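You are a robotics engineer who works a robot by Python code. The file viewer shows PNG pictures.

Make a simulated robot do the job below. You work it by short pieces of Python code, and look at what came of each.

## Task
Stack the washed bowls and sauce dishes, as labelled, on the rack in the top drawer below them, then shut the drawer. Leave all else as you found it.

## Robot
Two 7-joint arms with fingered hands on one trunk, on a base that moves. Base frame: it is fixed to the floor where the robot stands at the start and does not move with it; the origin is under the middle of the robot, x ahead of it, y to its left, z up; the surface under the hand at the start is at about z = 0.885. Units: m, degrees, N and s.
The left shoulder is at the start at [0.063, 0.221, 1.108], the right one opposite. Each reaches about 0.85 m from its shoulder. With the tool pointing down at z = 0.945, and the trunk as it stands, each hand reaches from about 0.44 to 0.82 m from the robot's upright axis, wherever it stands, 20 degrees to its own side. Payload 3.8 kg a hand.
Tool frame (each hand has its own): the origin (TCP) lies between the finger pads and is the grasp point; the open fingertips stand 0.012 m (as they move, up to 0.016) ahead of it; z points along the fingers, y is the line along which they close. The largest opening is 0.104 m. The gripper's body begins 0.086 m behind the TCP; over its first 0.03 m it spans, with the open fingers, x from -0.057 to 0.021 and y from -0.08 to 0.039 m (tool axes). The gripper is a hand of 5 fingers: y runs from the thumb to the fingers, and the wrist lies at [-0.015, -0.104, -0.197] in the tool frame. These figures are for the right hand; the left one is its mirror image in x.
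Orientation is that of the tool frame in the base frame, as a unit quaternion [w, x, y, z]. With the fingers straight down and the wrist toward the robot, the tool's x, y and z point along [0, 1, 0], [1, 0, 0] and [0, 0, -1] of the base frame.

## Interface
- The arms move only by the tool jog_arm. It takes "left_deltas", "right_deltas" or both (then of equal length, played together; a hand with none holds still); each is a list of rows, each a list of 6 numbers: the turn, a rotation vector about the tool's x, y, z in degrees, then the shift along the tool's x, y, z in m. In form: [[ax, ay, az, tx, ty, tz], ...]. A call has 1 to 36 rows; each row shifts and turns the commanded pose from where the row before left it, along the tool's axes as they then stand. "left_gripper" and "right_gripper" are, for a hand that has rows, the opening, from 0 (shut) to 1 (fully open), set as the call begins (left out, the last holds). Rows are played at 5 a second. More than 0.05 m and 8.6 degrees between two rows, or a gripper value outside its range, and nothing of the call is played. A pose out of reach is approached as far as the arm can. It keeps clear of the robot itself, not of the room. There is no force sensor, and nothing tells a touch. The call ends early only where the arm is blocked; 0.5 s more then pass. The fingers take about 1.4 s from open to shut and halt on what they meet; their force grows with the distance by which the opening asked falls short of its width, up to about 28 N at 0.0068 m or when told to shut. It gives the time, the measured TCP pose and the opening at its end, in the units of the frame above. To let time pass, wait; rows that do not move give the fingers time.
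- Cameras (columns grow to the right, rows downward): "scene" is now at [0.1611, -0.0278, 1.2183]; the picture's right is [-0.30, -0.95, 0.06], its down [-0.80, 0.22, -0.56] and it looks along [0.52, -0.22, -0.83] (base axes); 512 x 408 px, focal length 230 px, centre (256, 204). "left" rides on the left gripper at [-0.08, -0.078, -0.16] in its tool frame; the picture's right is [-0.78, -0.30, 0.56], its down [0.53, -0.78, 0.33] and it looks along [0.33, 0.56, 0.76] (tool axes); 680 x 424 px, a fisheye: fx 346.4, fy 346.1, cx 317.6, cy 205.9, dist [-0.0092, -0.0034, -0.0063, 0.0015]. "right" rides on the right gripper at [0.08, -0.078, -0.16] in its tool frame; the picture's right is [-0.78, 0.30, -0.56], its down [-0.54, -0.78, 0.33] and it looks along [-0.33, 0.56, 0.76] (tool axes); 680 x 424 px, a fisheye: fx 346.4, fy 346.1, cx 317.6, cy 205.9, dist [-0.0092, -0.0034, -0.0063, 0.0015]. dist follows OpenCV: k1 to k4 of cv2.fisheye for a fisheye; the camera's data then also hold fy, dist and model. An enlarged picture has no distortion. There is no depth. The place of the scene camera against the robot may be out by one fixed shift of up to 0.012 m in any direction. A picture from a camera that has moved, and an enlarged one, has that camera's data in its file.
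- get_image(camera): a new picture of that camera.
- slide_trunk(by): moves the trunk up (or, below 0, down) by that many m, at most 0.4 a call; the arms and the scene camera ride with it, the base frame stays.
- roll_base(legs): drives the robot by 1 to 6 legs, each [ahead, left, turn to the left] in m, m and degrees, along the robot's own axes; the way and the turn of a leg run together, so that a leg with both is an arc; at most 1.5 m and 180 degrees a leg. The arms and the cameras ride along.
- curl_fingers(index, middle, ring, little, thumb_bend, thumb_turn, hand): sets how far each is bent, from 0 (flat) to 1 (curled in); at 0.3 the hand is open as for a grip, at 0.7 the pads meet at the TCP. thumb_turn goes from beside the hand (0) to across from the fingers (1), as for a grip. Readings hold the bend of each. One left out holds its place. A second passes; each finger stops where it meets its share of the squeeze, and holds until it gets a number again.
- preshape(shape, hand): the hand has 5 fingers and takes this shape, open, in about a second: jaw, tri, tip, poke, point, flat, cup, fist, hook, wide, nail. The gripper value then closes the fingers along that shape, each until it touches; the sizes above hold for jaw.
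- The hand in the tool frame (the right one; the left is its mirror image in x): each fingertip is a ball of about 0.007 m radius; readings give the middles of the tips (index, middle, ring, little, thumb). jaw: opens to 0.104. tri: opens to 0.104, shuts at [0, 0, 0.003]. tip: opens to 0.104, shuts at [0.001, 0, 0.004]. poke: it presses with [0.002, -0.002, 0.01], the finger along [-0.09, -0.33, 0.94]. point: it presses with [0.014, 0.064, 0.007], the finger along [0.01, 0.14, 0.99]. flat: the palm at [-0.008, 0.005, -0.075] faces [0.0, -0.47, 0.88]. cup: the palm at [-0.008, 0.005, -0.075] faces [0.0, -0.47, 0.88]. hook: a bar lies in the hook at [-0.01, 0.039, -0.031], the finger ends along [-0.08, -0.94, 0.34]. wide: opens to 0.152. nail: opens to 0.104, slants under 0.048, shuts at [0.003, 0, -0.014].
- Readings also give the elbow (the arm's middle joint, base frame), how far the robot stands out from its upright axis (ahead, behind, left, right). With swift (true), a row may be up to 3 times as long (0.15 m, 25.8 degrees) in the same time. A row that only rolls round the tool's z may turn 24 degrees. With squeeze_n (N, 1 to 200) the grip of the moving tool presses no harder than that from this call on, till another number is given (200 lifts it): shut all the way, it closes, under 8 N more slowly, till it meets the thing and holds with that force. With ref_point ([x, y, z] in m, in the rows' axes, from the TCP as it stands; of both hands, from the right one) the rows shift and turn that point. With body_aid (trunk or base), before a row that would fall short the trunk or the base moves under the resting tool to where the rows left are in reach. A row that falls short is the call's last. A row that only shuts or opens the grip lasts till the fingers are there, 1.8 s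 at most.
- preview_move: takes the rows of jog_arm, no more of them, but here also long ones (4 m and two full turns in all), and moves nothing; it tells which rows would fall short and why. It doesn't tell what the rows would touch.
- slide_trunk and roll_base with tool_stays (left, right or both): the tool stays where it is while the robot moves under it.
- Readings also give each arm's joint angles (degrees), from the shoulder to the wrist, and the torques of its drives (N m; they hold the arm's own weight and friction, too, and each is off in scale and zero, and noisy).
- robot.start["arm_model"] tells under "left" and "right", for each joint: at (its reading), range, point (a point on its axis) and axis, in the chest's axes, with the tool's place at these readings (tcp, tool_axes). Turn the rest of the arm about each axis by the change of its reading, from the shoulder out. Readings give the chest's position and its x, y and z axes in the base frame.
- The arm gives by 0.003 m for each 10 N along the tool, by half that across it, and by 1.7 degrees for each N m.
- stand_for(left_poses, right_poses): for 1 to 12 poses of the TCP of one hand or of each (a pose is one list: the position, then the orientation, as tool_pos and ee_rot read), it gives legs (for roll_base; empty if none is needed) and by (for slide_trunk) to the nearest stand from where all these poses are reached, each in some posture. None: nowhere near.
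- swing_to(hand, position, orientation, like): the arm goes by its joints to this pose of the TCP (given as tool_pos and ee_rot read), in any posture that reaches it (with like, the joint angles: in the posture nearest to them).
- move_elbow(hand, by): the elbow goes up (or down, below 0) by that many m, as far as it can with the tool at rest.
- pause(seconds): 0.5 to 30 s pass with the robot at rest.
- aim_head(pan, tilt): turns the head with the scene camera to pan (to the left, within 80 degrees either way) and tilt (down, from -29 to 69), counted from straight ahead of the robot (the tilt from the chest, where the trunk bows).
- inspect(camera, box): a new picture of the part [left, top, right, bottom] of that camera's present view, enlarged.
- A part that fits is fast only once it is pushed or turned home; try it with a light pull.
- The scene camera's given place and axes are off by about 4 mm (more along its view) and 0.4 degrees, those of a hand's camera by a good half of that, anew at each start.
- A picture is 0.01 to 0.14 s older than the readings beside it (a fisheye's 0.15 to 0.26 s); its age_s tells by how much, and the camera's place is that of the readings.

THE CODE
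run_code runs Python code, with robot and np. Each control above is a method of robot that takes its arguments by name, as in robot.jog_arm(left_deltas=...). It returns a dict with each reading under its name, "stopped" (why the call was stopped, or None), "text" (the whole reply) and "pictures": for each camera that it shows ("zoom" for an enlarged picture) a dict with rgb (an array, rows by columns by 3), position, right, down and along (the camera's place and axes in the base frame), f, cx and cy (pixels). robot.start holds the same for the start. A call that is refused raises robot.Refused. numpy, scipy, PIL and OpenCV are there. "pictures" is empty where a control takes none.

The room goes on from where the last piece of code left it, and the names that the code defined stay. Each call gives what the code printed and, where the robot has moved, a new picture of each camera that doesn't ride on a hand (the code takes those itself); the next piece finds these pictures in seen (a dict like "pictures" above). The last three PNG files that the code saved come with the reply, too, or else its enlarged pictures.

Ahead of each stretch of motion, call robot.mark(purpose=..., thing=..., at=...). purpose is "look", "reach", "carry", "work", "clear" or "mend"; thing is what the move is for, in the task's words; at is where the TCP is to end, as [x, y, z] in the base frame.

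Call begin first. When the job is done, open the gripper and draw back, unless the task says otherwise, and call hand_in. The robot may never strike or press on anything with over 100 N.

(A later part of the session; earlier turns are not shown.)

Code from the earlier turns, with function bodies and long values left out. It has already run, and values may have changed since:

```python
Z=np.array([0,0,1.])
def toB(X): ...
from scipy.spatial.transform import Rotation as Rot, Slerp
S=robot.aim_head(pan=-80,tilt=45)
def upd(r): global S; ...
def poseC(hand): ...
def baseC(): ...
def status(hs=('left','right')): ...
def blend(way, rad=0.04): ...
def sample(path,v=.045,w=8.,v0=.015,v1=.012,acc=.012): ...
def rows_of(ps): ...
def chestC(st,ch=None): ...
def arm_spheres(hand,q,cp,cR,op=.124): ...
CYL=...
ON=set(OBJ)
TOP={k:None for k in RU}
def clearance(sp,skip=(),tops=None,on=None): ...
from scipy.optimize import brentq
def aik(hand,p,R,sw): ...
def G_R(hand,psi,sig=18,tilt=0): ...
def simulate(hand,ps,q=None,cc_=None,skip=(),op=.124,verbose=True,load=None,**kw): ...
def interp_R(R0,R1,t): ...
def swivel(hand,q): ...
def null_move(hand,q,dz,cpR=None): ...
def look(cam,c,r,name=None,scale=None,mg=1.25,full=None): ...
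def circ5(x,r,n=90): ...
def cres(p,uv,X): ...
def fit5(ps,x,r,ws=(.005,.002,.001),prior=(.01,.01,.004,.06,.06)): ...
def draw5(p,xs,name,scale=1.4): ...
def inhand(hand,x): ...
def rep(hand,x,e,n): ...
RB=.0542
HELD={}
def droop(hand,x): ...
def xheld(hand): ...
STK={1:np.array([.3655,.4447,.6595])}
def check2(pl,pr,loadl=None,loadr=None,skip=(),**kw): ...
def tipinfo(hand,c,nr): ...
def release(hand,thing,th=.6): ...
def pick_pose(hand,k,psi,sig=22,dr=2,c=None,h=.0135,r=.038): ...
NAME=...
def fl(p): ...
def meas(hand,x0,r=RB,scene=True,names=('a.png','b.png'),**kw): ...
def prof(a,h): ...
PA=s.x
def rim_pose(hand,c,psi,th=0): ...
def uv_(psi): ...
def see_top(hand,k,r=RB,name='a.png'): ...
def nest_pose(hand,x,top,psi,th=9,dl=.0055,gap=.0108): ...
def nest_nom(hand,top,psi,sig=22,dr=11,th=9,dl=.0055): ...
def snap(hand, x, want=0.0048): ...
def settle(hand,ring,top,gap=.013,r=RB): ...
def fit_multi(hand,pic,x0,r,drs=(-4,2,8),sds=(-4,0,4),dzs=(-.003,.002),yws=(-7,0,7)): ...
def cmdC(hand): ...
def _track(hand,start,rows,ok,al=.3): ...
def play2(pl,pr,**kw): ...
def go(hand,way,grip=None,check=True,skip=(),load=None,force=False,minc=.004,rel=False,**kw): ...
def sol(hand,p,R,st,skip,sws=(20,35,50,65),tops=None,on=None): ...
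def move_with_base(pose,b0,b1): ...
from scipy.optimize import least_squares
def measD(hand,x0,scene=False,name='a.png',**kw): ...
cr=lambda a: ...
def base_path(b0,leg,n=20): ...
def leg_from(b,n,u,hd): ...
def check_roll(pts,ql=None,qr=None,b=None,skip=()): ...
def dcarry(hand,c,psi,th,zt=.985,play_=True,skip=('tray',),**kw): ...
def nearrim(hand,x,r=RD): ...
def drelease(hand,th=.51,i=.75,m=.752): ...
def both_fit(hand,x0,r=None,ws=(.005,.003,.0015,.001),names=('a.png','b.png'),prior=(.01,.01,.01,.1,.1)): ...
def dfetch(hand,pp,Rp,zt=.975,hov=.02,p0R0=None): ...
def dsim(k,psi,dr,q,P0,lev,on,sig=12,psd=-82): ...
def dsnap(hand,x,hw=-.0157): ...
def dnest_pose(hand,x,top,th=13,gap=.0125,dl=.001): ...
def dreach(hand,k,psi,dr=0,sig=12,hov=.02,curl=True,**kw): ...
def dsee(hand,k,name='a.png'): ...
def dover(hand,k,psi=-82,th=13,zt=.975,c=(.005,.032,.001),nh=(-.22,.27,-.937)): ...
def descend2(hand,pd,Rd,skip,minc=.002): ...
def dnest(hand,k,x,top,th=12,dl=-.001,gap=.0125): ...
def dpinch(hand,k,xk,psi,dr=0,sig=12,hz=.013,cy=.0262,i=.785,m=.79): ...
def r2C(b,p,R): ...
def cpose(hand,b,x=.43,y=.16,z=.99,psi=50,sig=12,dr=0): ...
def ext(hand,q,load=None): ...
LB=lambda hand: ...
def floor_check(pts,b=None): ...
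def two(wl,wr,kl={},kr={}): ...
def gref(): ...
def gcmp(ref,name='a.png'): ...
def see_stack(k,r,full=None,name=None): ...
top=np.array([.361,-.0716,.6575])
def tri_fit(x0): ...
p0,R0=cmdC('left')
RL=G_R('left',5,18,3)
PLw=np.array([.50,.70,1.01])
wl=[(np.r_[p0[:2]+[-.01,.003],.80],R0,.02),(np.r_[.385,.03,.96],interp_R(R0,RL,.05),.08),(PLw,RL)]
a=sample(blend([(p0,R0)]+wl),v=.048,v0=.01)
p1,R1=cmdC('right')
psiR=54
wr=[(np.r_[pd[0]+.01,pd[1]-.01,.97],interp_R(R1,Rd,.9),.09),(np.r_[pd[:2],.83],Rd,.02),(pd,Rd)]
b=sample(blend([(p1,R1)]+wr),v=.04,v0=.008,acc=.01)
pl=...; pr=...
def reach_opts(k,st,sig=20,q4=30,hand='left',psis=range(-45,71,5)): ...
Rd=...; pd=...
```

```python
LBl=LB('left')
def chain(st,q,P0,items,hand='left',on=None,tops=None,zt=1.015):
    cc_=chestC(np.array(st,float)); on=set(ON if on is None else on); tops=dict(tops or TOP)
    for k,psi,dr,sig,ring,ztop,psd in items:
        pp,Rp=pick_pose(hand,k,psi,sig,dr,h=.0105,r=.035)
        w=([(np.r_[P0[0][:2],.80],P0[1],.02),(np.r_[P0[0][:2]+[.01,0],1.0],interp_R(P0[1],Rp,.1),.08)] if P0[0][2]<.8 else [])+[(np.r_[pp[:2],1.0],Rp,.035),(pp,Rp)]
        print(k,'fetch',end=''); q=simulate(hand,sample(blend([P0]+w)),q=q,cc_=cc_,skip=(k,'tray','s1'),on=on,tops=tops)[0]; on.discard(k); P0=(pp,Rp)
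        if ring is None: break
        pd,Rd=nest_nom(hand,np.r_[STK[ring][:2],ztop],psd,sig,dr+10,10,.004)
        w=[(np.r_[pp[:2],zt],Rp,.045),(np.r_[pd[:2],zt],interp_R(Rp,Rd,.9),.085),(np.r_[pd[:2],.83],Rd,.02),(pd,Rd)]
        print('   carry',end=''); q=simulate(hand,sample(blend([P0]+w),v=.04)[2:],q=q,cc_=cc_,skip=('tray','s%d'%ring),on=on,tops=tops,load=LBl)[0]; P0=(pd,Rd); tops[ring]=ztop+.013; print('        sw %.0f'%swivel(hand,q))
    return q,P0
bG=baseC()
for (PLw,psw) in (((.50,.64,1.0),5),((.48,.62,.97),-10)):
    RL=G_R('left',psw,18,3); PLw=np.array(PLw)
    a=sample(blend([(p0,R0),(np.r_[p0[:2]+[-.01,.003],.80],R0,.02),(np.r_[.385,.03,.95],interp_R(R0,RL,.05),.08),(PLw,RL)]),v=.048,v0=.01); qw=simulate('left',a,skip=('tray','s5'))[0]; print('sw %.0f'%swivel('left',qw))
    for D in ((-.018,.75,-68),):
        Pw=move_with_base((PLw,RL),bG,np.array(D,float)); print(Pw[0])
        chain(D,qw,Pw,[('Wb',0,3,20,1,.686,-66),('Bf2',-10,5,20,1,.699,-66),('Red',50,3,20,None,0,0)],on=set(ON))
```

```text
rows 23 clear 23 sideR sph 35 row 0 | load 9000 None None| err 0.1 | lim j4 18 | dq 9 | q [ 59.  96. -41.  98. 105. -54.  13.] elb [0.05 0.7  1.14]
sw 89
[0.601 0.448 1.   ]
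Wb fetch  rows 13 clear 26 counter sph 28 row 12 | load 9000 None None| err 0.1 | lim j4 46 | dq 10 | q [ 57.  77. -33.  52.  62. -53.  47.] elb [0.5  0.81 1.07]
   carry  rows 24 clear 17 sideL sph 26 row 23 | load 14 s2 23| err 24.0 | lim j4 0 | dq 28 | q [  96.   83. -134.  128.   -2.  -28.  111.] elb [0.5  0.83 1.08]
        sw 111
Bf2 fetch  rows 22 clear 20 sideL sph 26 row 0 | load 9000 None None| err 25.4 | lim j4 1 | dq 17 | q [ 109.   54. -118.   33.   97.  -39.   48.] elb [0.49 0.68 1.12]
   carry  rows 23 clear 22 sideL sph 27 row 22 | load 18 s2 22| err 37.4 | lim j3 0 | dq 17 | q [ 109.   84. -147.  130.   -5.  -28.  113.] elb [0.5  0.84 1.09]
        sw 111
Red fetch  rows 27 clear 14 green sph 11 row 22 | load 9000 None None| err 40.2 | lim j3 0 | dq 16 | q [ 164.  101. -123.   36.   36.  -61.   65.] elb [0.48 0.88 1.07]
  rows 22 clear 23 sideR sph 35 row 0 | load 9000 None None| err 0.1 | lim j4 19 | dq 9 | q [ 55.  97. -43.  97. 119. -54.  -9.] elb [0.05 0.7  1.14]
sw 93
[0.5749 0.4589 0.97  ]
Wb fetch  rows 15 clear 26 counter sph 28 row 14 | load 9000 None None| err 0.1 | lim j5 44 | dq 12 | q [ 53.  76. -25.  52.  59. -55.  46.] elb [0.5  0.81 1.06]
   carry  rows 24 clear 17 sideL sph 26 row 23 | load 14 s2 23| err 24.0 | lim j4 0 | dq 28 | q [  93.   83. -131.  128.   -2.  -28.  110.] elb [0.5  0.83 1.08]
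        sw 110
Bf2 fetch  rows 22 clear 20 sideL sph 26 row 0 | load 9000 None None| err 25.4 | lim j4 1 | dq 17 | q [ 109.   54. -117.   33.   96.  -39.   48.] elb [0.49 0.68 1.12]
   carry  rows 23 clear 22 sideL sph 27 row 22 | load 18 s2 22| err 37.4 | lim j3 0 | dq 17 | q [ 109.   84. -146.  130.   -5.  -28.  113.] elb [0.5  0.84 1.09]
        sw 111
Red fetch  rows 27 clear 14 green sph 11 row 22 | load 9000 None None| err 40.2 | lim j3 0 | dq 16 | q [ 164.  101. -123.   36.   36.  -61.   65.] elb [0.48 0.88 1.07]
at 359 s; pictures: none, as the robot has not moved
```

```python
def in_way(p0,R0,pd,Rd,zt=1.01,sh=(.022,-.075)):
    return [(np.r_[p0[:2],zt],R0,.045),(np.r_[pd[0]+sh[0],pd[1]+sh[1],zt],interp_R(R0,Rd,.85),.08),(np.r_[pd[0]+sh[0]*.7,pd[1]+sh[1]*.8,pd[2]+.125],Rd,.03),(pd+[0,0,.062],Rd,.012)]
def out_way(p0,R0,pp,Rp,zt=1.0,sh=(.022,-.075)):
    return [(p0+[0,0,.05],R0,.015),(np.r_[p0[0]+sh[0]*.7,p0[1]+sh[1]*.8,p0[2]+.125],R0,.03),(np.r_[p0[0]+sh[0],p0[1]+sh[1],zt],interp_R(R0,Rp,.15),.08),(np.r_[pp[:2],zt],Rp,.035),(pp,Rp)]
def chain(st,q,P0,items,hand='left',on=None,tops=None,zt=1.01,sh=(.022,-.075)):
    cc_=chestC(np.array(st,float)); on=set(ON if on is None else on); tops=dict(tops or TOP)
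    for k,psi,dr,sig,ring,ztop,psd in items:
        pp,Rp=pick_pose(hand,k,psi,sig,dr,h=.0105,r=.035)
        w=out_way(*P0,pp,Rp,sh=sh) if P0[0][2]<.8 else [(np.r_[pp[:2],1.0],Rp,.035),(pp,Rp)]
        print(k,'fetch',end=''); q=simulate(hand,sample(blend([P0]+w)),q=q,cc_=cc_,skip=(k,'tray','s1'),on=on,tops=tops)[0]; on.discard(k); P0=(pp,Rp)
        if ring is None: break
        pd,Rd=nest_nom(hand,np.r_[STK[ring][:2],ztop],psd,sig,dr+10,10,.004)
        print('   carry',end=''); q=simulate(hand,sample(blend([P0]+in_way(pp,Rp,pd,Rd,zt,sh)+[(pd,Rd)]),v=.04)[2:],q=q,cc_=cc_,skip=('tray','s%d'%ring),on=on,tops=tops,load=LBl)[0]; P0=(pd,Rd); tops[ring]=ztop+.013; print('        sw %.0f'%swivel(hand,q))
    return q,P0
RL=G_R('left',5,18,3); PLw=np.array([.50,.64,1.0])
a=sample(blend([(p0,R0),(np.r_[p0[:2]+[-.01,.003],.80],R0,.02),(np.r_[.385,.03,.95],interp_R(R0,RL,.05),.08),(PLw,RL)]),v=.048,v0=.01); qw=simulate('left',a,skip=('tray','s5'))[0]
for D in ((-.02,.755,-66),):
  for dz,psd in ((0,-60),(-.13,-60),(-.13,-50)):
    Pw=move_with_base((PLw,RL),bG,np.array(D,float)); q0=null_move('left',qw,dz,chestC(bG)) if dz else qw; print(dz,psd,'sw %.0f'%swivel('left',q0))
    chain(D,q0,Pw,[('Wb',0,3,20,1,.686,psd),('Bf2',-10,8,20,1,.699,psd),('Red',50,5,20,None,0,0)],on=set(ON))
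```

```text
rows 23 clear 23 sideR sph 35 row 0 | load 9000 None None| err 0.1 | lim j4 18 | dq 9 | q [ 59.  96. -41.  98. 105. -54.  13.] elb [0.05 0.7  1.14]
0 -60 sw 89
Wb fetch  rows 13 clear 26 counter sph 28 row 12 | load 9000 None None| err 0.1 | lim j4 46 | dq 10 | q [ 64.  72. -35.  49.  57. -55.  45.] elb [0.5  0.8  1.06]
   carry  rows 24 clear 20 sideL sph 26 row 23 | load 13 s2 23| err 0.1 | lim j4 9 | dq 12 | q [ 24.  79. -57. 127.   8. -35.  96.] elb [0.48 0.87 1.03]
        sw 95
Bf2 fetch  rows 22 clear 22 counter sph 38 row 5 | load 9000 None None| err 0.2 | lim j4 9 | dq 16 | q [ 83.  46. -40.  31.  41. -50.  42.] elb [0.47 0.67 1.06]
   carry  rows 22 clear 22 sideL sph 26 row 21 | load 19 s2 21| err 0.1 | lim j4 6 | dq 18 | q [ 22.  81. -57. 130.  -3. -35. 104.] elb [0.48 0.88 1.04]
        sw 97
Red fetch  rows 29 clear 18 green sph 10 row 26 | load 9000 None None| err 0.1 | lim j4 2 | dq 15 | q [ 47.  97. -55.  39.  75. -49.  79.] elb [0.48 0.9  1.13]
-0.13 -60 sw 75
Wb fetch  rows 13 clear 26 counter sph 28 row 12 | load 9000 None None| err 0.1 | lim j1 -1 | dq 10 | q [ 134.   71. -147.   49.  100.  -37.   50.] elb [0.5  0.8  1.15]
   carry  rows 24 clear 20 sideL sph 26 row 23 | load 13 s2 23| err 0.0 | lim j3 0 | dq 12 | q [ 105.   74. -144.  127.   -5.  -35.  124.] elb [0.5  0.81 1.09]
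        sw 114
Bf2 fetch  rows 22 clear 22 counter sph 38 row 5 | load 9000 None None| err 0.2 | lim j3 0 | dq 16 | q [ 110.   48. -127.   31.  102.  -34.   50.] elb [0.48 0.68 1.13]
   carry  rows 22 clear 22 sideL sph 26 row 21 | load 19 s2 21| err 0.0 | lim j3 1 | dq 18 | q [ 106.   77. -145.  130.  -13.  -37.  127.] elb [0.5  0.82 1.09]
        sw 113
Red fetch  rows 29 clear 18 green sph 10 row 28 | load 9000 None None| err 0.1 | lim j3 0 | dq 15 | q [ 145.   97. -123.   39.   48.  -57.   73.] elb [0.48 0.9  1.09]
-0.13 -50 sw 75
Wb fetch  rows 13 clear 26 counter sph 28 row 12 | load 9000 None None| err 0.1 | lim j1 -1 | dq 10 | q [ 134.   71. -147.   49.  100.  -37.   50.] elb [0.5  0.8  1.15]
   carry  rows 24 clear 22 counter sph 38 row 17 | load 15 s2 23| err 0.0 | lim j3 0 | dq 13 | q [ 105.   69. -145.  130.   -5.  -48.  135.] elb [0.5  0.78 1.09]
        sw 114
Bf2 fetch  rows 22 clear 22 counter sph 38 row 5 | load 9000 None None| err 0.2 | lim j3 1 | dq 17 | q [ 110.   49. -126.   31.  101.  -35.   50.] elb [0.48 0.68 1.13]
   carry  rows 22 clear 24 counter sph 38 row 15 | load 20 s2 21| err 0.0 | lim j3 1 | dq 18 | q [ 104.   71. -145.  132.  -11.  -51.  137.] elb [0.5  0.79 1.09]
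        sw 113
Red fetch  rows 29 clear 18 green sph 10 row 28 | load 9000 None None| err 0.1 | lim j3 0 | dq 15 | q [ 148.   97. -125.   39.   47.  -58.   73.] elb [0.48 0.9  1.09]
at 359 s; pictures: none, as the robot has not moved
```

```python
D=(-.02,.755,-66)
for PLw,psw in (((.62,.55,1.02),15),((.66,.50,1.02),30),((.60,.52,1.0),45)):
    RL=G_R('left',psw,20,3); PLw=np.array(PLw)
    a=sample(blend([(p0,R0),(np.r_[p0[:2]+[-.01,.003],.80],R0,.02),(np.r_[.385,.0,.96],interp_R(R0,RL,.05),.06),(np.r_[.56,.22,1.02],interp_R(R0,RL,.5),.1),(PLw,RL)]),v=.048,v0=.01); qw=simulate('left',a,skip=('tray','s5'))[0]; print('sw %.0f'%swivel('left',qw))
    Pw=move_with_base((PLw,RL),bG,np.array(D,float)); print(Pw[0])
    chain(D,qw,Pw,[('Wb',0,3,20,1,.686,-62),('Bf2',-10,8,20,1,.699,-62),('Red',50,5,20,None,0,0)],on=set(ON),sh=(.022,-.09))
```

```text
rows 23 clear 23 sideR sph 35 row 0 | load 9000 None None| err 0.1 | lim j2 21 | dq 6 | q [ 75.  63. -42.  88.  70. -71.  39.] elb [0.19 0.66 1.07]
sw 64
[0.5764 0.3284 1.02  ]
Wb fetch  rows 14 clear 26 counter sph 28 row 13 | load 9000 None None| err 0.1 | lim j6 44 | dq 9 | q [ 68.  73. -41.  49.  60. -54.  46.] elb [0.5  0.81 1.07]
   carry  rows 25 clear 19 sideL sph 26 row 24 | load 14 s2 24| err 0.1 | lim j4 10 | dq 11 | q [ 30.  80. -64. 127.   8. -33.  95.] elb [0.48 0.87 1.04]
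        sw 97
Bf2 fetch  rows 22 clear 22 sideL sph 26 row 0 | load 9000 None None| err 0.2 | lim j4 11 | dq 16 | q [ 84.  47. -45.  31.  44. -49.  43.] elb [0.48 0.68 1.07]
   carry  rows 22 clear 22 sideL sph 26 row 21 | load 20 s2 21| err 0.1 | lim j4 7 | dq 17 | q [ 29.  82. -64. 129.  -3. -33. 104.] elb [0.48 0.87 1.05]
        sw 99
Red fetch  rows 29 clear 18 green sph 10 row 26 | load 9000 None None| err 0.1 | lim j4 4 | dq 15 | q [ 52.  97. -59.  39.  73. -49.  79.] elb [0.48 0.9  1.13]
  rows 24 clear 23 sideR sph 35 row 0 | load 9000 None None| err 0.2 | lim j2 21 | dq 5 | q [ 81.  52. -47.  87.  51. -78.  61.] elb [0.24 0.62 1.06]
sw 62
[0.5472 0.2713 1.02  ]
Wb fetch  rows 15 clear 26 counter sph 28 row 14 | load 9000 None None| err 0.1 | lim j6 37 | dq 9 | q [ 68.  73. -41.  49.  60. -54.  46.] elb [0.5  0.81 1.07]
   carry  rows 25 clear 19 sideL sph 26 row 24 | load 14 s2 24| err 0.1 | lim j4 10 | dq 11 | q [ 31.  80. -64. 127.   8. -33.  95.] elb [0.48 0.87 1.04]
        sw 97
Bf2 fetch  rows 22 clear 22 sideL sph 26 row 0 | load 9000 None None| err 0.2 | lim j4 11 | dq 16 | q [ 84.  47. -45.  31.  44. -49.  43.] elb [0.48 0.68 1.07]
   carry  rows 22 clear 22 sideL sph 26 row 21 | load 20 s2 21| err 0.1 | lim j4 7 | dq 17 | q [ 29.  82. -64. 129.  -3. -33. 105.] elb [0.48 0.87 1.05]
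        sw 99
Red fetch  rows 29 clear 18 green sph 10 row 26 | load 9000 None None| err 0.1 | lim j4 4 | dq 15 | q [ 53.  97. -59.  39.  73. -49.  79.] elb [0.48 0.9  1.13]
  rows 26 clear 23 sideR sph 35 row 0 | load 9000 None None| err 0.1 | lim j2 21 | dq 6 | q [ 73.  62. -46. 104.  45. -86.  82.] elb [0.2  0.65 1.06]
sw 68
[0.5408 0.3343 1.    ]
Wb fetch  rows 14 clear 26 counter sph 28 row 13 | load 9000 None None| err 0.1 | lim j6 29 | dq 11 | q [ 67.  73. -40.  49.  59. -54.  46.] elb [0.5  0.81 1.07]
   carry  rows 25 clear 19 sideL sph 26 row 24 | load 14 s2 24| err 0.1 | lim j4 10 | dq 11 | q [ 29.  80. -63. 127.   9. -33.  95.] elb [0.48 0.87 1.04]
        sw 97
Bf2 fetch  rows 22 clear 22 sideL sph 26 row 0 | load 9000 None None| err 0.2 | lim j4 11 | dq 16 | q [ 84.  47. -44.  31.  43. -49.  43.] elb [0.48 0.68 1.07]
   carry  rows 22 clear 22 sideL sph 26 row 21 | load 20 s2 21| err 0.1 | lim j4 7 | dq 17 | q [ 27.  82. -63. 129.  -3. -33. 104.] elb [0.48 0.87 1.05]
        sw 99
Red fetch  rows 29 clear 18 green sph 10 row 26 | load 9000 None None| err 0.1 | lim j4 4 | dq 15 | q [ 51.  97. -58.  39.  73. -49.  79.] elb [0.48 0.9  1.13]
at 359 s; pictures: none, as the robot has not moved
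```

```python
RL=G_R('left',15,20,3); PLw=np.array([.62,.57,1.02])
a=sample(blend([(p0,R0),(np.r_[p0[:2]+[-.01,.003],.80],R0,.02),(np.r_[.385,.02,.96],interp_R(R0,RL,.05),.06),(np.r_[.55,.26,1.02],interp_R(R0,RL,.5),.1),(PLw,RL)]),v=.048,v0=.01)
dly=9; pr=[b[0]]*dly+b; pl=a+[a[-1]]*(len(pr)-len(a)); print(len(pr))
if check2(pl,pr,loadr=HELD['right']['load'],skip=('tray','s5')):
    robot.mark(purpose='carry',thing='bowl with blue flower',at=fl(STK[1]+[-.02,-.025,.018]))
    play2(pl,pr); status(); print(S['right_bend'],np.round(np.array(S['right_fingertips'])[[0,1,4]]*1000,1).tolist())
    xr=meas('right',xheld('right'),drs=(-5,0,5),sds=(-2,2)); xt=see_top('right',1,name='c.png'); snap('right',xr)
```

```text
34
  rows 33 clear 23 sideR sph 35 row 0 | load 9000 None None| err 0.1 | lim j2 21 | dq 6 | q [ 75.  65. -42.  85.  72. -70.  35.] elb [0.19 0.66 1.07]
  rows 33 clear 35 s2 sph 28 row 32 | load 14 s1 32| err 0.0 | lim j4 17 | dq 8 | q [ 72.   7. -98.  93.  41. -37.  53.] elb [ 0.3  -0.04  0.97]
  between 76 row 8
   track left [-0.6  1.3 -1.1] [ 0.03 -0.11  0.01]
   track right [-4.2  0.4  1.5] [0.34 0.21 0.28]
t 365.9 base [-0.014   0.1816 -0.2589] chest [0.0081 0.1835 1.1183] stopped None
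left [0.6194 0.5713 1.0189] y [0.96 0.28 0.05] z [ 0.14 -0.32 -0.94] open 0.0163 q [75.2, 65.1, -42.2, 85.5, 72.1, -69.4, 35.4] elb [0.185 0.661 1.071]
right [0.3335 0.4247 0.7364] y [0.58 0.81 0.12] z [-0.19  0.28 -0.94] open 0.0022 q [73.4, 6.5, -99.2, 93.4, 41.2, -36.3, 54.4] elb [ 0.305 -0.04   0.974]
[0.74, 0.76, 0.0, 0.0, 0.71, 1.0] [[6.8, 0.4, -2.1], [-10.7, -3.2, -9.7], [0.3, -13.6, 5.1]]
droop 9.6 side 0.2 score 37 rim [0.3686 0.4509 0.7414] tilt [-7.9  5.5] in hand [-12.5  42.   -4.2] [ 0.311  0.282 -0.908] e 0.09 [43]
i h -7.7 r 45.3 | m h -7.2 r 45.0 | r h 30.0 r 57.2 | l h 25.6 r 55.5 | t h -20.2 r 54.2 | 
  scene droop 9.7 side 0.5 rim [0.3673 0.4515 0.7432] tilt [-8.1  5.3] in hand [-10.6  42.   -5.5] [ 0.315  0.284 -0.906] e 0.12 [31]
top of 1 [0.3643 0.4446 0.6732] was [0.365  0.4452 0.6735] e 0.08 [46]
snap -2.1 i h -9.0 r 43.7 | m h -8.5 r 43.5 | r h 28.7 r 58.8 | l h 24.3 r 56.6 | t h -21.5 r 52.6 |
at 366 s; pictures: scene, a.png, b.png, c.png
```

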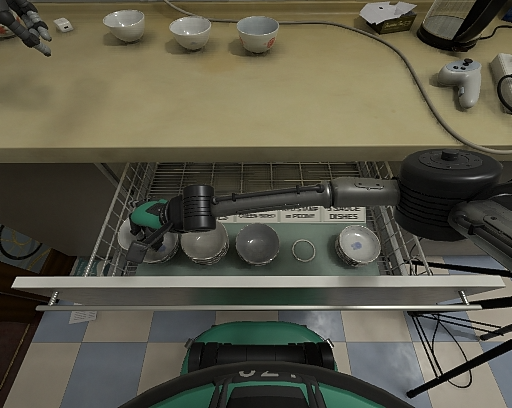

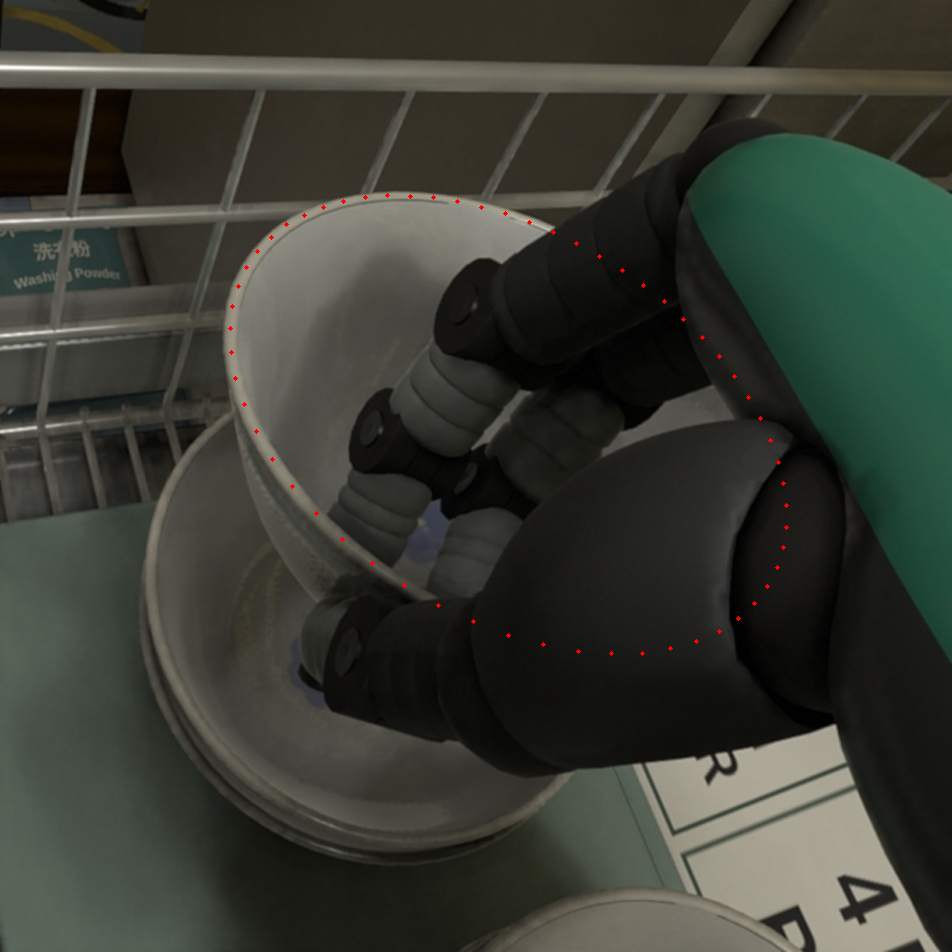

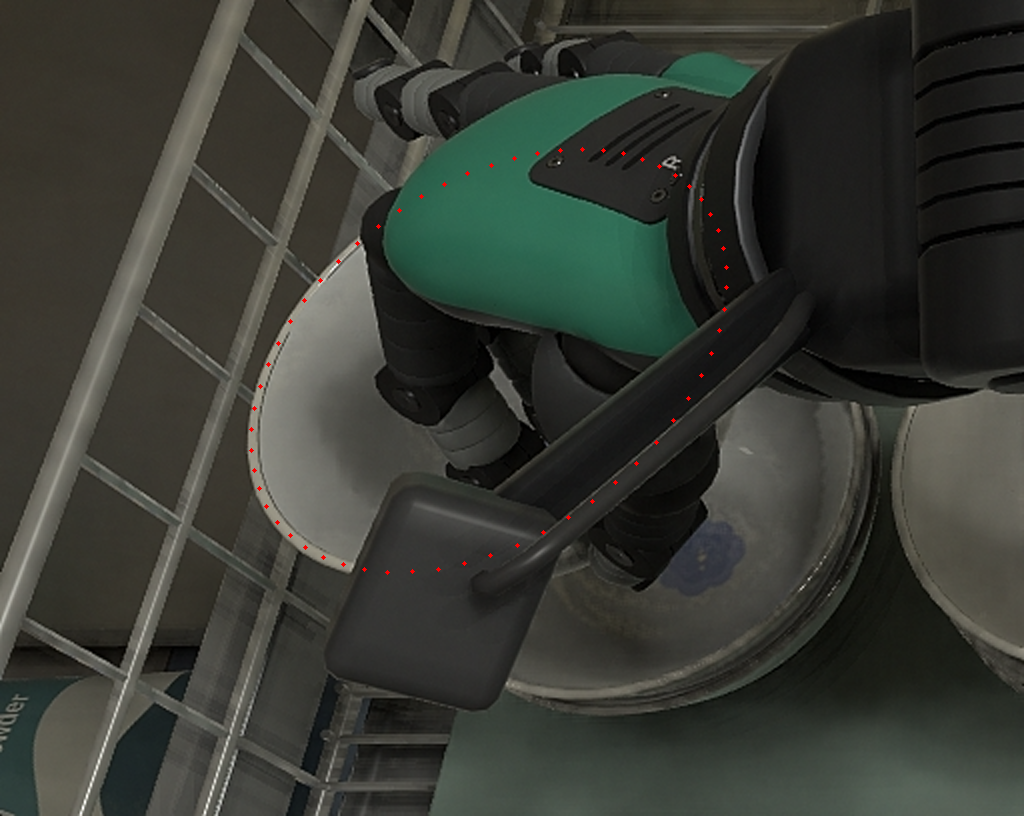

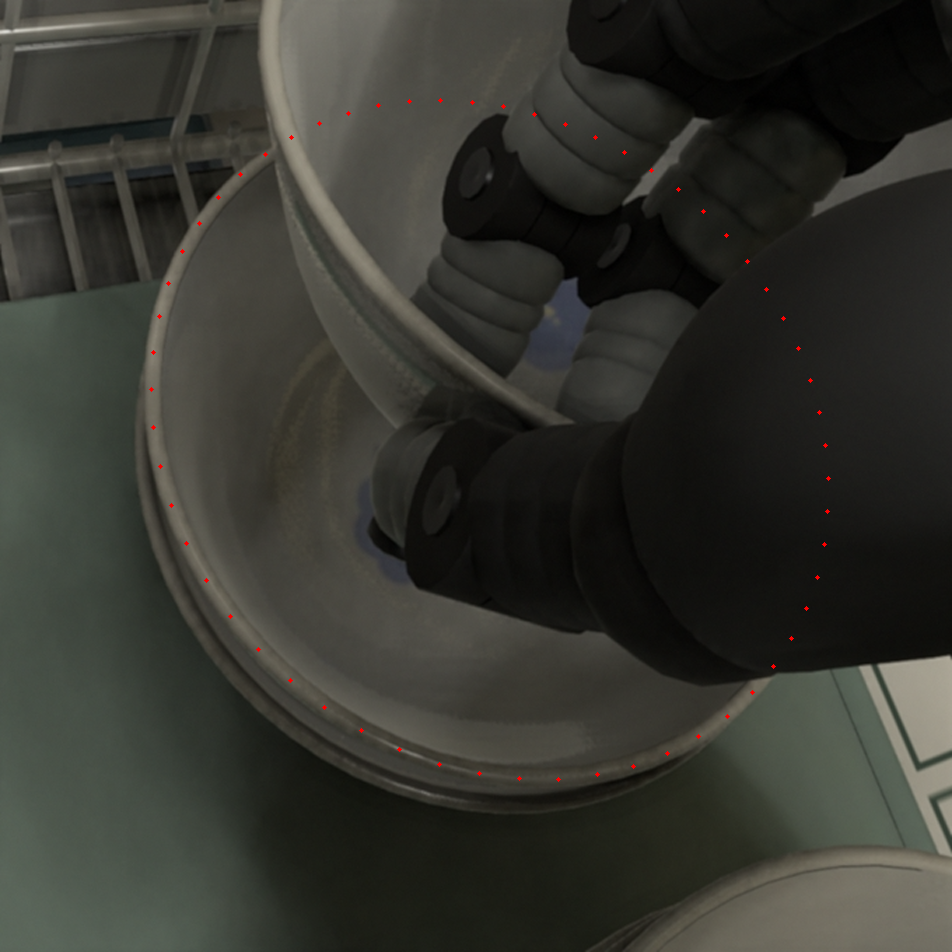

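```python
def nest2(hand,k,ring,x,xt,psi,th=10,rel=.52,gap=.0113,r=RB,dgap=.013,dls=0.):
    top=np.r_[xt[:2]*.6+STK[ring][:2]*.4,STK[ring][2]]; x=snap(hand,x)
    p,R=nest_pose(hand,x,top,psi,th,0,gap); zc=(p+R@HELD[hand]['c'])[2]-top[2]; t=np.radians(th)
    dl=brentq(lambda d:(.0527-d)*np.cos(t)+zc*np.sin(t)-prof(PA,(.0527-d)*np.sin(t)-zc*np.cos(t)),-.01,.03)-.0025+dls
    print('far shift %.1f'%(dl*1000)); pd,Rd=p+uv_(psi)*dl,R; _track(hand,cmdC(hand),[],True,al=.3)
    if not descend2(hand,pd,Rd,('s%d'%ring,'tray')): return None
    e=poseC(hand)[0]-pd
    if np.linalg.norm(e[:2])<.0035 and abs(e[2])<.0025:
        release(hand,NAME[k],th=rel); return settle(hand,ring,top,gap=dgap,r=r)
    print('NOT RELEASED'); globals()['PEND']=(pd,top); return None
y=nest2('right','Rb',1,xr,xt,53,10,rel=.52)
```

```text
snap -2.1 i h -9.0 r 43.7 | m h -8.5 r 43.5 | r h 28.7 r 58.8 | l h 24.3 r 56.6 | t h -21.5 r 52.6 | 
rim will be 23.7 above
far shift 3.8
  rows 4 clear 21 s2 sph 26 row 3 | load 9000 None None| err 0.1 | lim j2 29 | dq 2 | q [  68.    6. -101.   88.   36.  -33.   55.] elb [ 0.29 -0.04  0.95]
asked [0.3323 0.4233 0.691 ] is [0.3314 0.425  0.691 ] [0.74, 0.76, 0.0, 0.0, 0.71, 1.0]
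368.2 [0.72, 0.74, 0.0, 0.0, 0.44, 0.99] [[7.0, 4.0, 1.0], [-11.0, 0.0, -4.0], [-0.0, -36.0, 4.0]] [0.3307 0.423  0.6907]
droop 10.2 side -10.4 score 16 rim [0.358  0.437  0.6943] tilt [-2.  14.6] in hand [-12.7  27.9  -4.8] [ 0.132  0.286 -0.949] e 0.19 [30]
i h -9.9 r 30.0 | m h -8.8 r 26.2 | r h 36.6 r 66.2 | l h 37.7 r 58.3 | t h -25.2 r 61.1 | 
  scene droop 13.3 side -8.2 rim [0.363  0.4444 0.6902] tilt [-5.8 14.6] in hand [-13.9  36.2   0.2] [ 0.165  0.338 -0.927] e 0.14 [36]
at 368 s; pictures: scene, a.png, b.png
```

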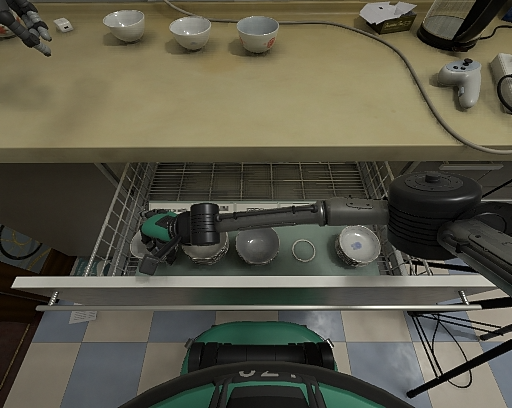

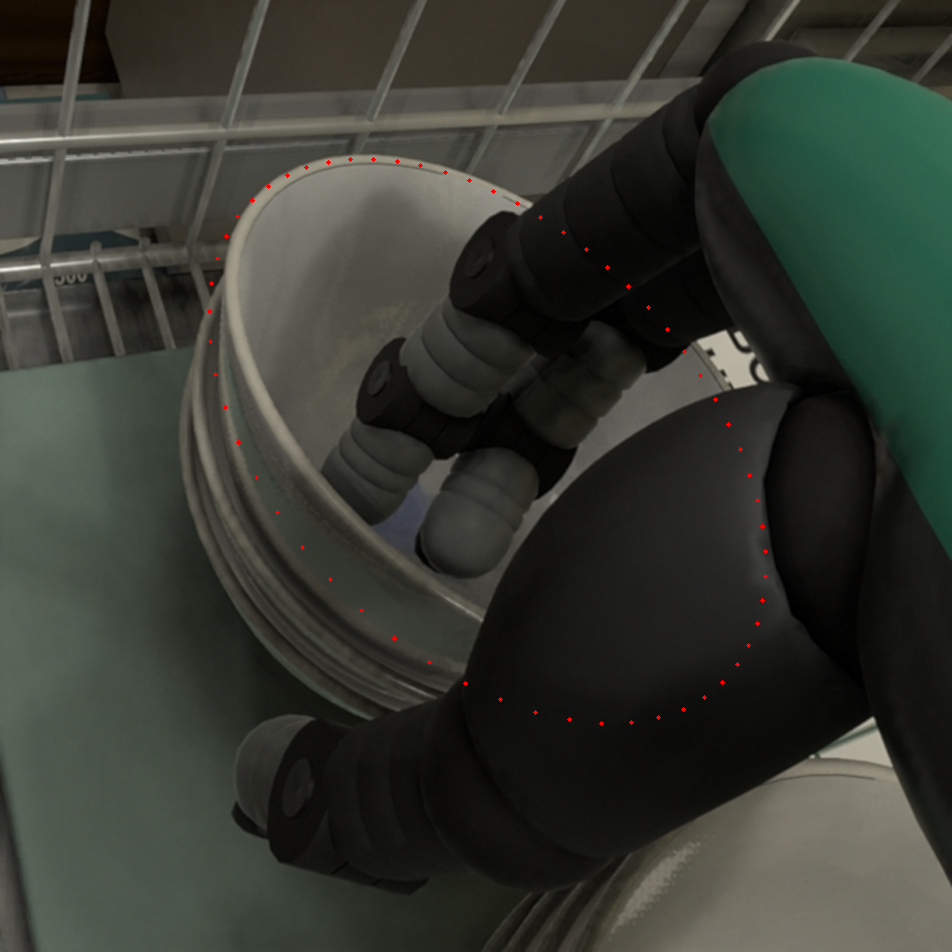

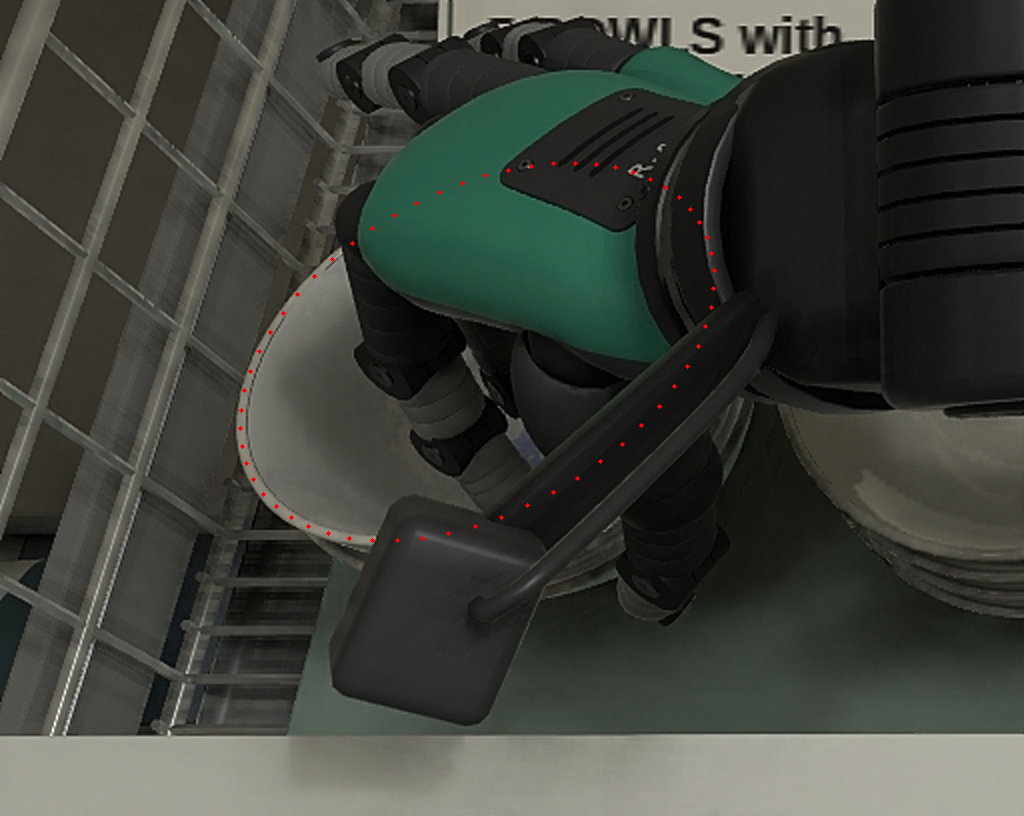

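```python
x0=np.array([.363,.4444,.690,np.radians(-6),np.radians(14.6)])
a=look('right',x0[:3],RB+.002,mg=1.45); xx,e,n,sc=fit_multi('right',a,x0,RB,drs=(-8,0,8),sds=(-8,8)); print(droop('right',xx),'score %.0f'%sc,end=' '); rep('right',xx,e,n); tipinfo('right',*inhand('right',xx))
b_=look('scene',x0[:3]-[0,0,.012],RB+.002,mg=1.6); c_=look('left',x0[:3]-[0,0,.012],RB+.002,mg=1.6); print(c_ is None)
y,e,n=fit5([a,b_],xx,RB,ws=(.003,.0015,.001),prior=(.005,.005,.005,.1,.1)); rep('right',y,e,n); tipinfo('right',*inhand('right',y))
draw5(a,[(y,RB)],'a.png'); draw5(b_,[(y,RB)],'b.png',2)
if c_ is not None: draw5(c_,[(y,RB)],'c.png')
print(S['time'],S['right_bend'])
```

```text
droop 13.5 side -9.0 score 39 rim [0.3657 0.4456 0.6871] tilt [-5.5 15.4] in hand [-16.3  38.4   2.9] [ 0.151  0.341 -0.928] e 0.11 [48]
i h -6.7 r 41.2 | m h -6.2 r 38.6 | r h 43.8 r 51.7 | l h 43.0 r 48.4 | t h -24.3 r 72.6 | 
True
rim [0.3661 0.4465 0.6861] tilt [-5.4 15.2] in hand [-16.5  39.3   4. ] [ 0.153  0.339 -0.928] e 0.12 [48, 23]
i h -5.8 r 42.2 | m h -5.3 r 39.7 | r h 44.5 r 50.7 | l h 43.7 r 47.9 | t h -23.3 r 73.8 | 
368.2 [0.72, 0.74, 0.0, 0.0, 0.44, 0.99]
at 368 s; pictures: a.png, b.png
```

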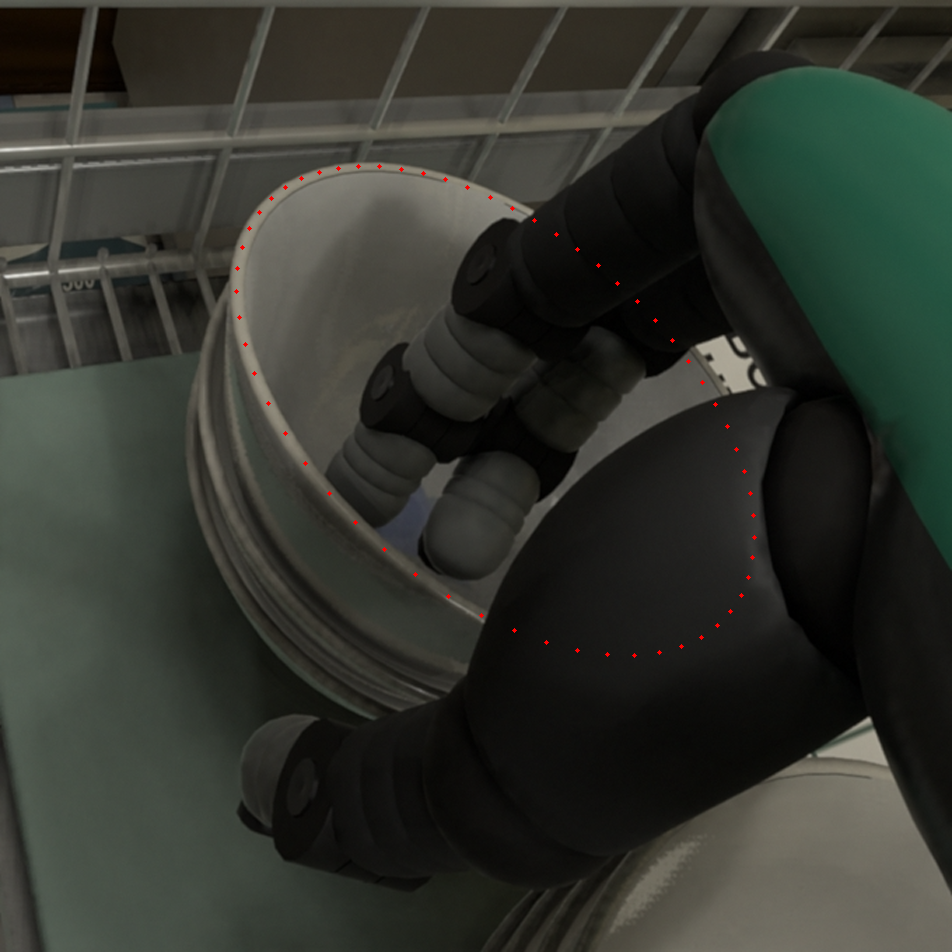

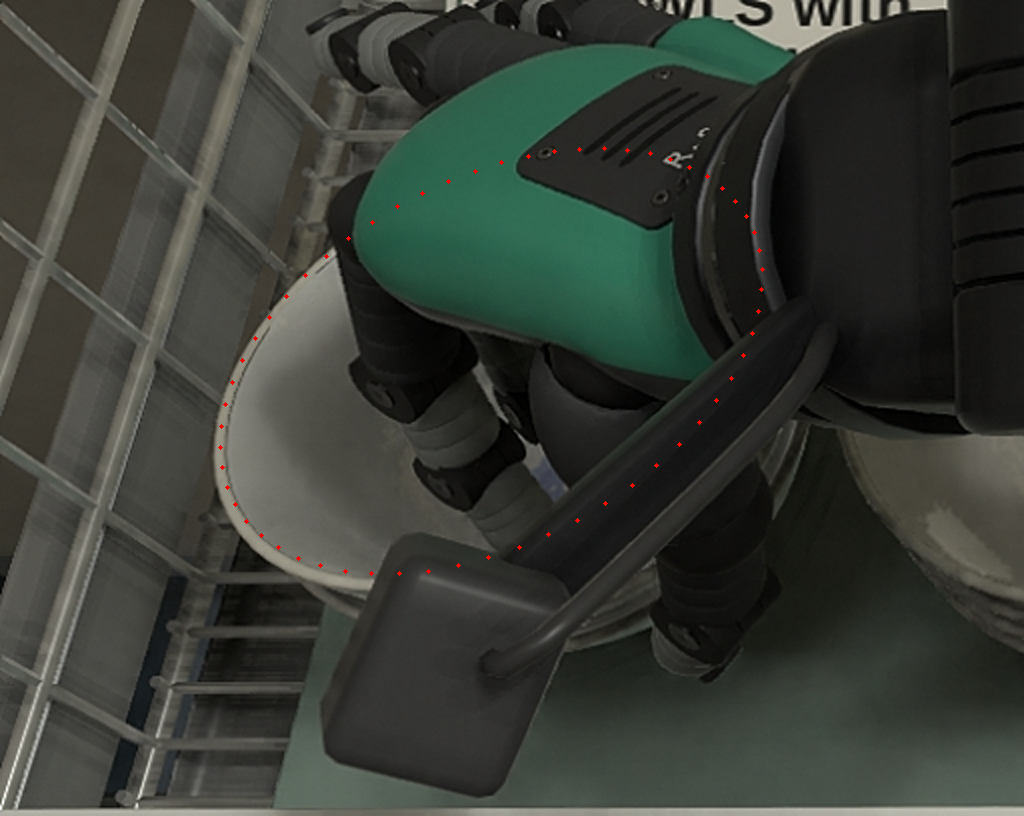

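```python
xb=(xx+y)/2; nw=Rot.from_rotvec([xb[3],xb[4],0]).apply(Z); dn=np.r_[nw[:2],0]/np.linalg.norm(nw[:2]); tl=np.arccos(nw[2])
hi=xb[:3]+RB*(-dn*np.cos(tl)+Z*np.sin(tl)); print(hi,np.degrees(tl),np.degrees(np.arctan2(dn[1],dn[0])))
p,R=poseC('right'); pc,Rc=cmdC('right'); I=p+R@np.array(S['right_fingertips'][0]); print(I,pc-p)
tgt=hi+dn*.001+[0,0,.0135]; d=tgt-I; print(d)
robot.mark(purpose='mend',thing='bowl with blue flower',at=fl(p+d+[-.003,-.001,-.02]))
go('right',[(pc+dn*.003+[0,0,.004],Rc,.002),(pc+dn*.003+[0,0,d[2]],Rc,.006),(pc+d,Rc)],skip=('s1','tray'),v=.01,v0=.006,v1=.004,minc=.003)
p,R=poseC('right'); I=p+R@np.array(S['right_fingertips'][0]); print('index',I,'want',tgt)
def rfit(x0):
    a=look('right',x0[:3],RB+.002,mg=1.45); xx,e,n,sc=fit_multi('right',a,x0,RB,drs=(-16,0,4),sds=(-10,10)); print('hand score %.0f'%sc,end=' '); rep('right',xx,e,n); tipinfo('right',*inhand('right',xx))
    b_=look('scene',x0[:3]-[0,0,.012],RB+.002,mg=1.6); y,e,n=fit5([b_],xx,RB,ws=(.003,.0015,.001),prior=(.004,.004,.003,.1,.1)); print('scene',end=' '); rep('right',y,e,n)
    draw5(a,[(xx,RB)],'a.png'); draw5(b_,[(y,RB)],'b.png',2); return xx,y
xx,y=rfit(xb)
```

```text
[0.3169 0.4286 0.7018] 16.271318616815655 19.610271724740773
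[0.3273 0.43   0.6923] [0.0014 0.0008 0.0003]
[-0.0095 -0.0011  0.023 ]
  rows 4 clear 22 s2 sph 27 row 0 | load 9000 None None| err 0.1 | lim j2 29 | dq 2 | q [ 69.   7. -99.  93.  36. -37.  56.] elb [ 0.29 -0.04  0.95]
index [0.3183 0.4251 0.7139] want [0.3178 0.4289 0.7153]
hand score 21 rim [0.3633 0.445  0.6913] tilt [-9.9  8.8] in hand [-27.1  40.   17.6] [ 0.285  0.338 -0.897] e 0.13 [30]
i h 11.6 r 52.9 | m h 10.7 r 48.5 | r h 55.2 r 45.9 | l h 52.5 r 44.8 | t h -4.0 r 77.4 | 
scene rim [0.3569 0.4396 0.6878] tilt [ 6.3 17.4] in hand [-26.1  31.5  20.6] [ 0.013  0.199 -0.98 ] e 0.13 [29]
at 369 s; pictures: scene, a.png, b.png
```

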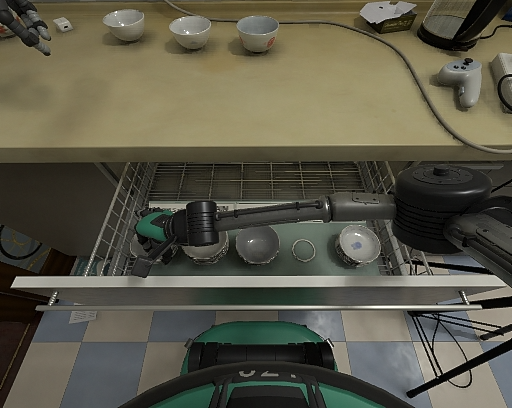

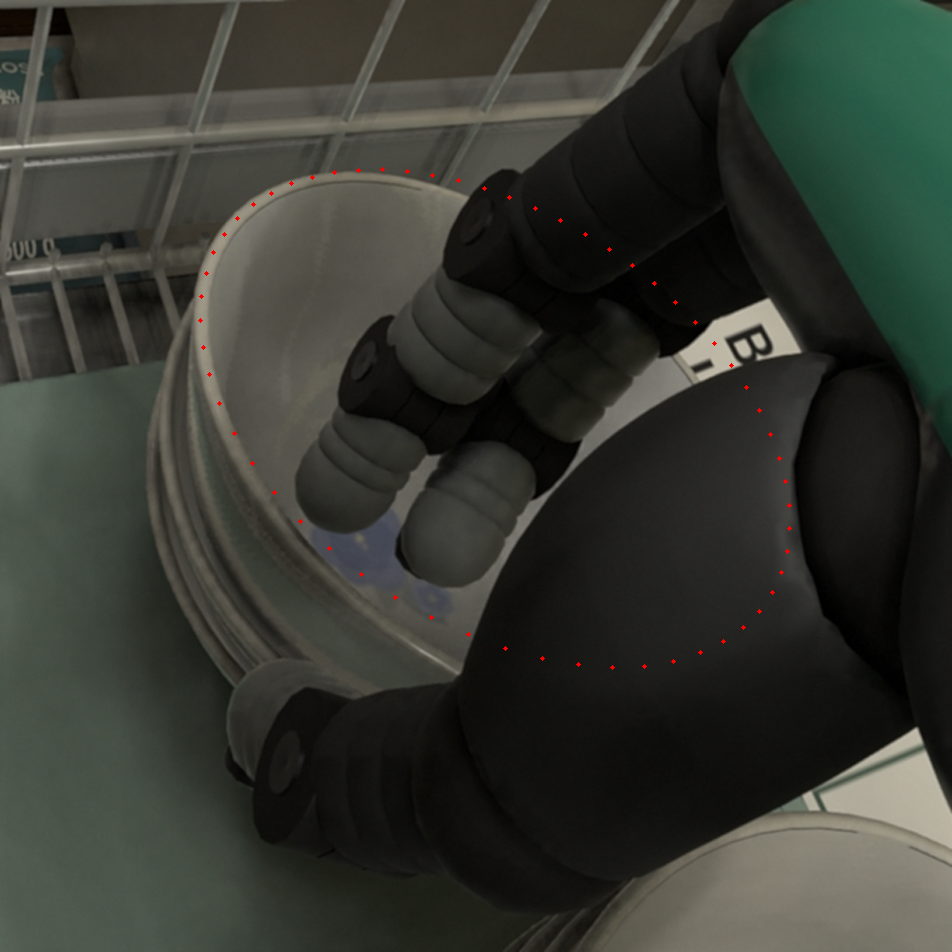

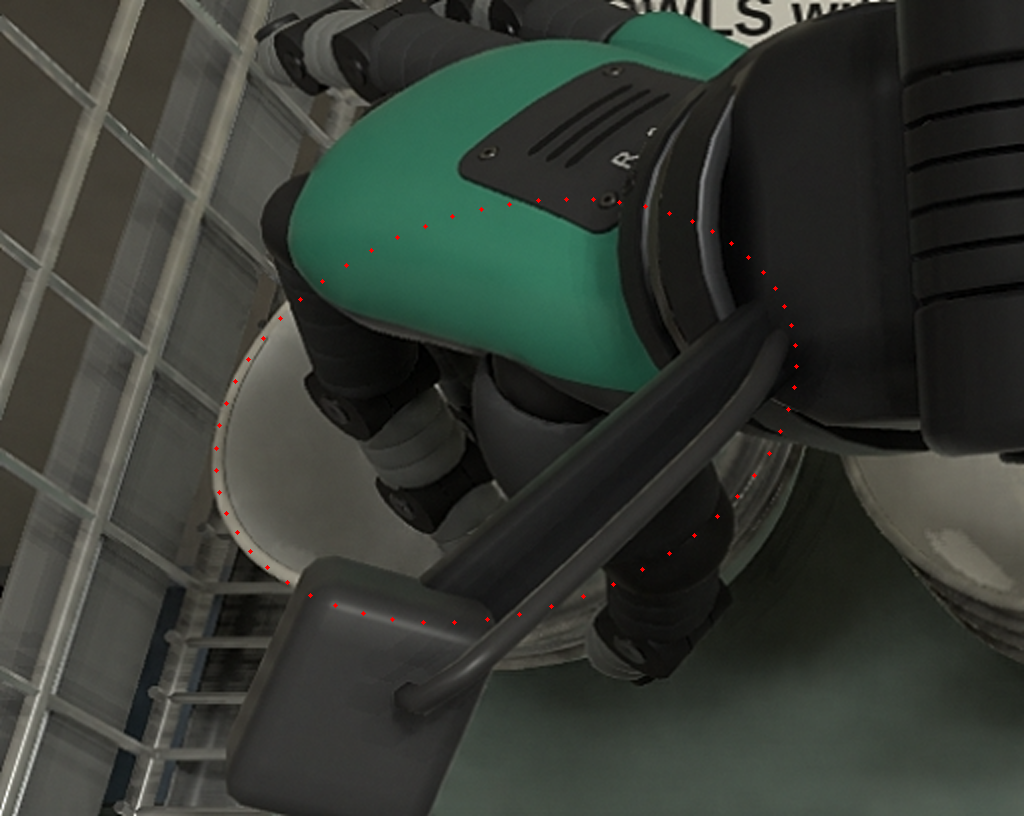

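```python
a=look('right',xb[:3],RB+.002,mg=1.45)
def manual_fit(pic,pts,x0,r,scale,prior=(.004,.004,.003,.3,.3)):
    uv=np.array(pts,float)/scale; s_=pic['f']/np.linalg.norm(toB(x0[:3])-pic['position'])
    s=least_squares(lambda v:np.r_[cres(pic,uv,circ5(v,r,180))/s_/.0004,(v-x0)/prior],x0,x_scale=[.001]*3+[.02]*2); return s.x
x1=manual_fit(a,[(360,175),(290,187),(232,225),(203,290),(204,370),(232,455),(283,530),(360,600),(450,665),(435,186),(686,372)],xb,RB,1.4); rep('right',x1,0,0)
xx,e,n=fit5([a],x1,RB,ws=(.0012,.0008),prior=(.004,.004,.003,.1,.1)); rep('right',xx,e,n); tipinfo('right',*inhand('right',xx)); draw5(a,[(xx,RB)],'a.png')
b_=look('scene',xb[:3]-[0,0,.012],RB+.002,mg=1.6); draw5(b_,[(xx,RB)],'b.png',2)
```

```text
rim [0.3625 0.4444 0.6851] tilt [-5.3 12.9] in hand [-28.7  38.4  23.4] [ 0.186  0.315 -0.931] e 0.00 0
rim [0.3618 0.4438 0.6852] tilt [-4.5 15. ] in hand [-28.4  37.4  23.3] [ 0.148  0.325 -0.934] e 0.08 [44]
i h 14.9 r 53.3 | m h 16.2 r 48.3 | r h 63.2 r 44.3 | l h 64.0 r 38.0 | t h 0.2 r 76.8 |
at 369 s; pictures: a.png, b.png
```

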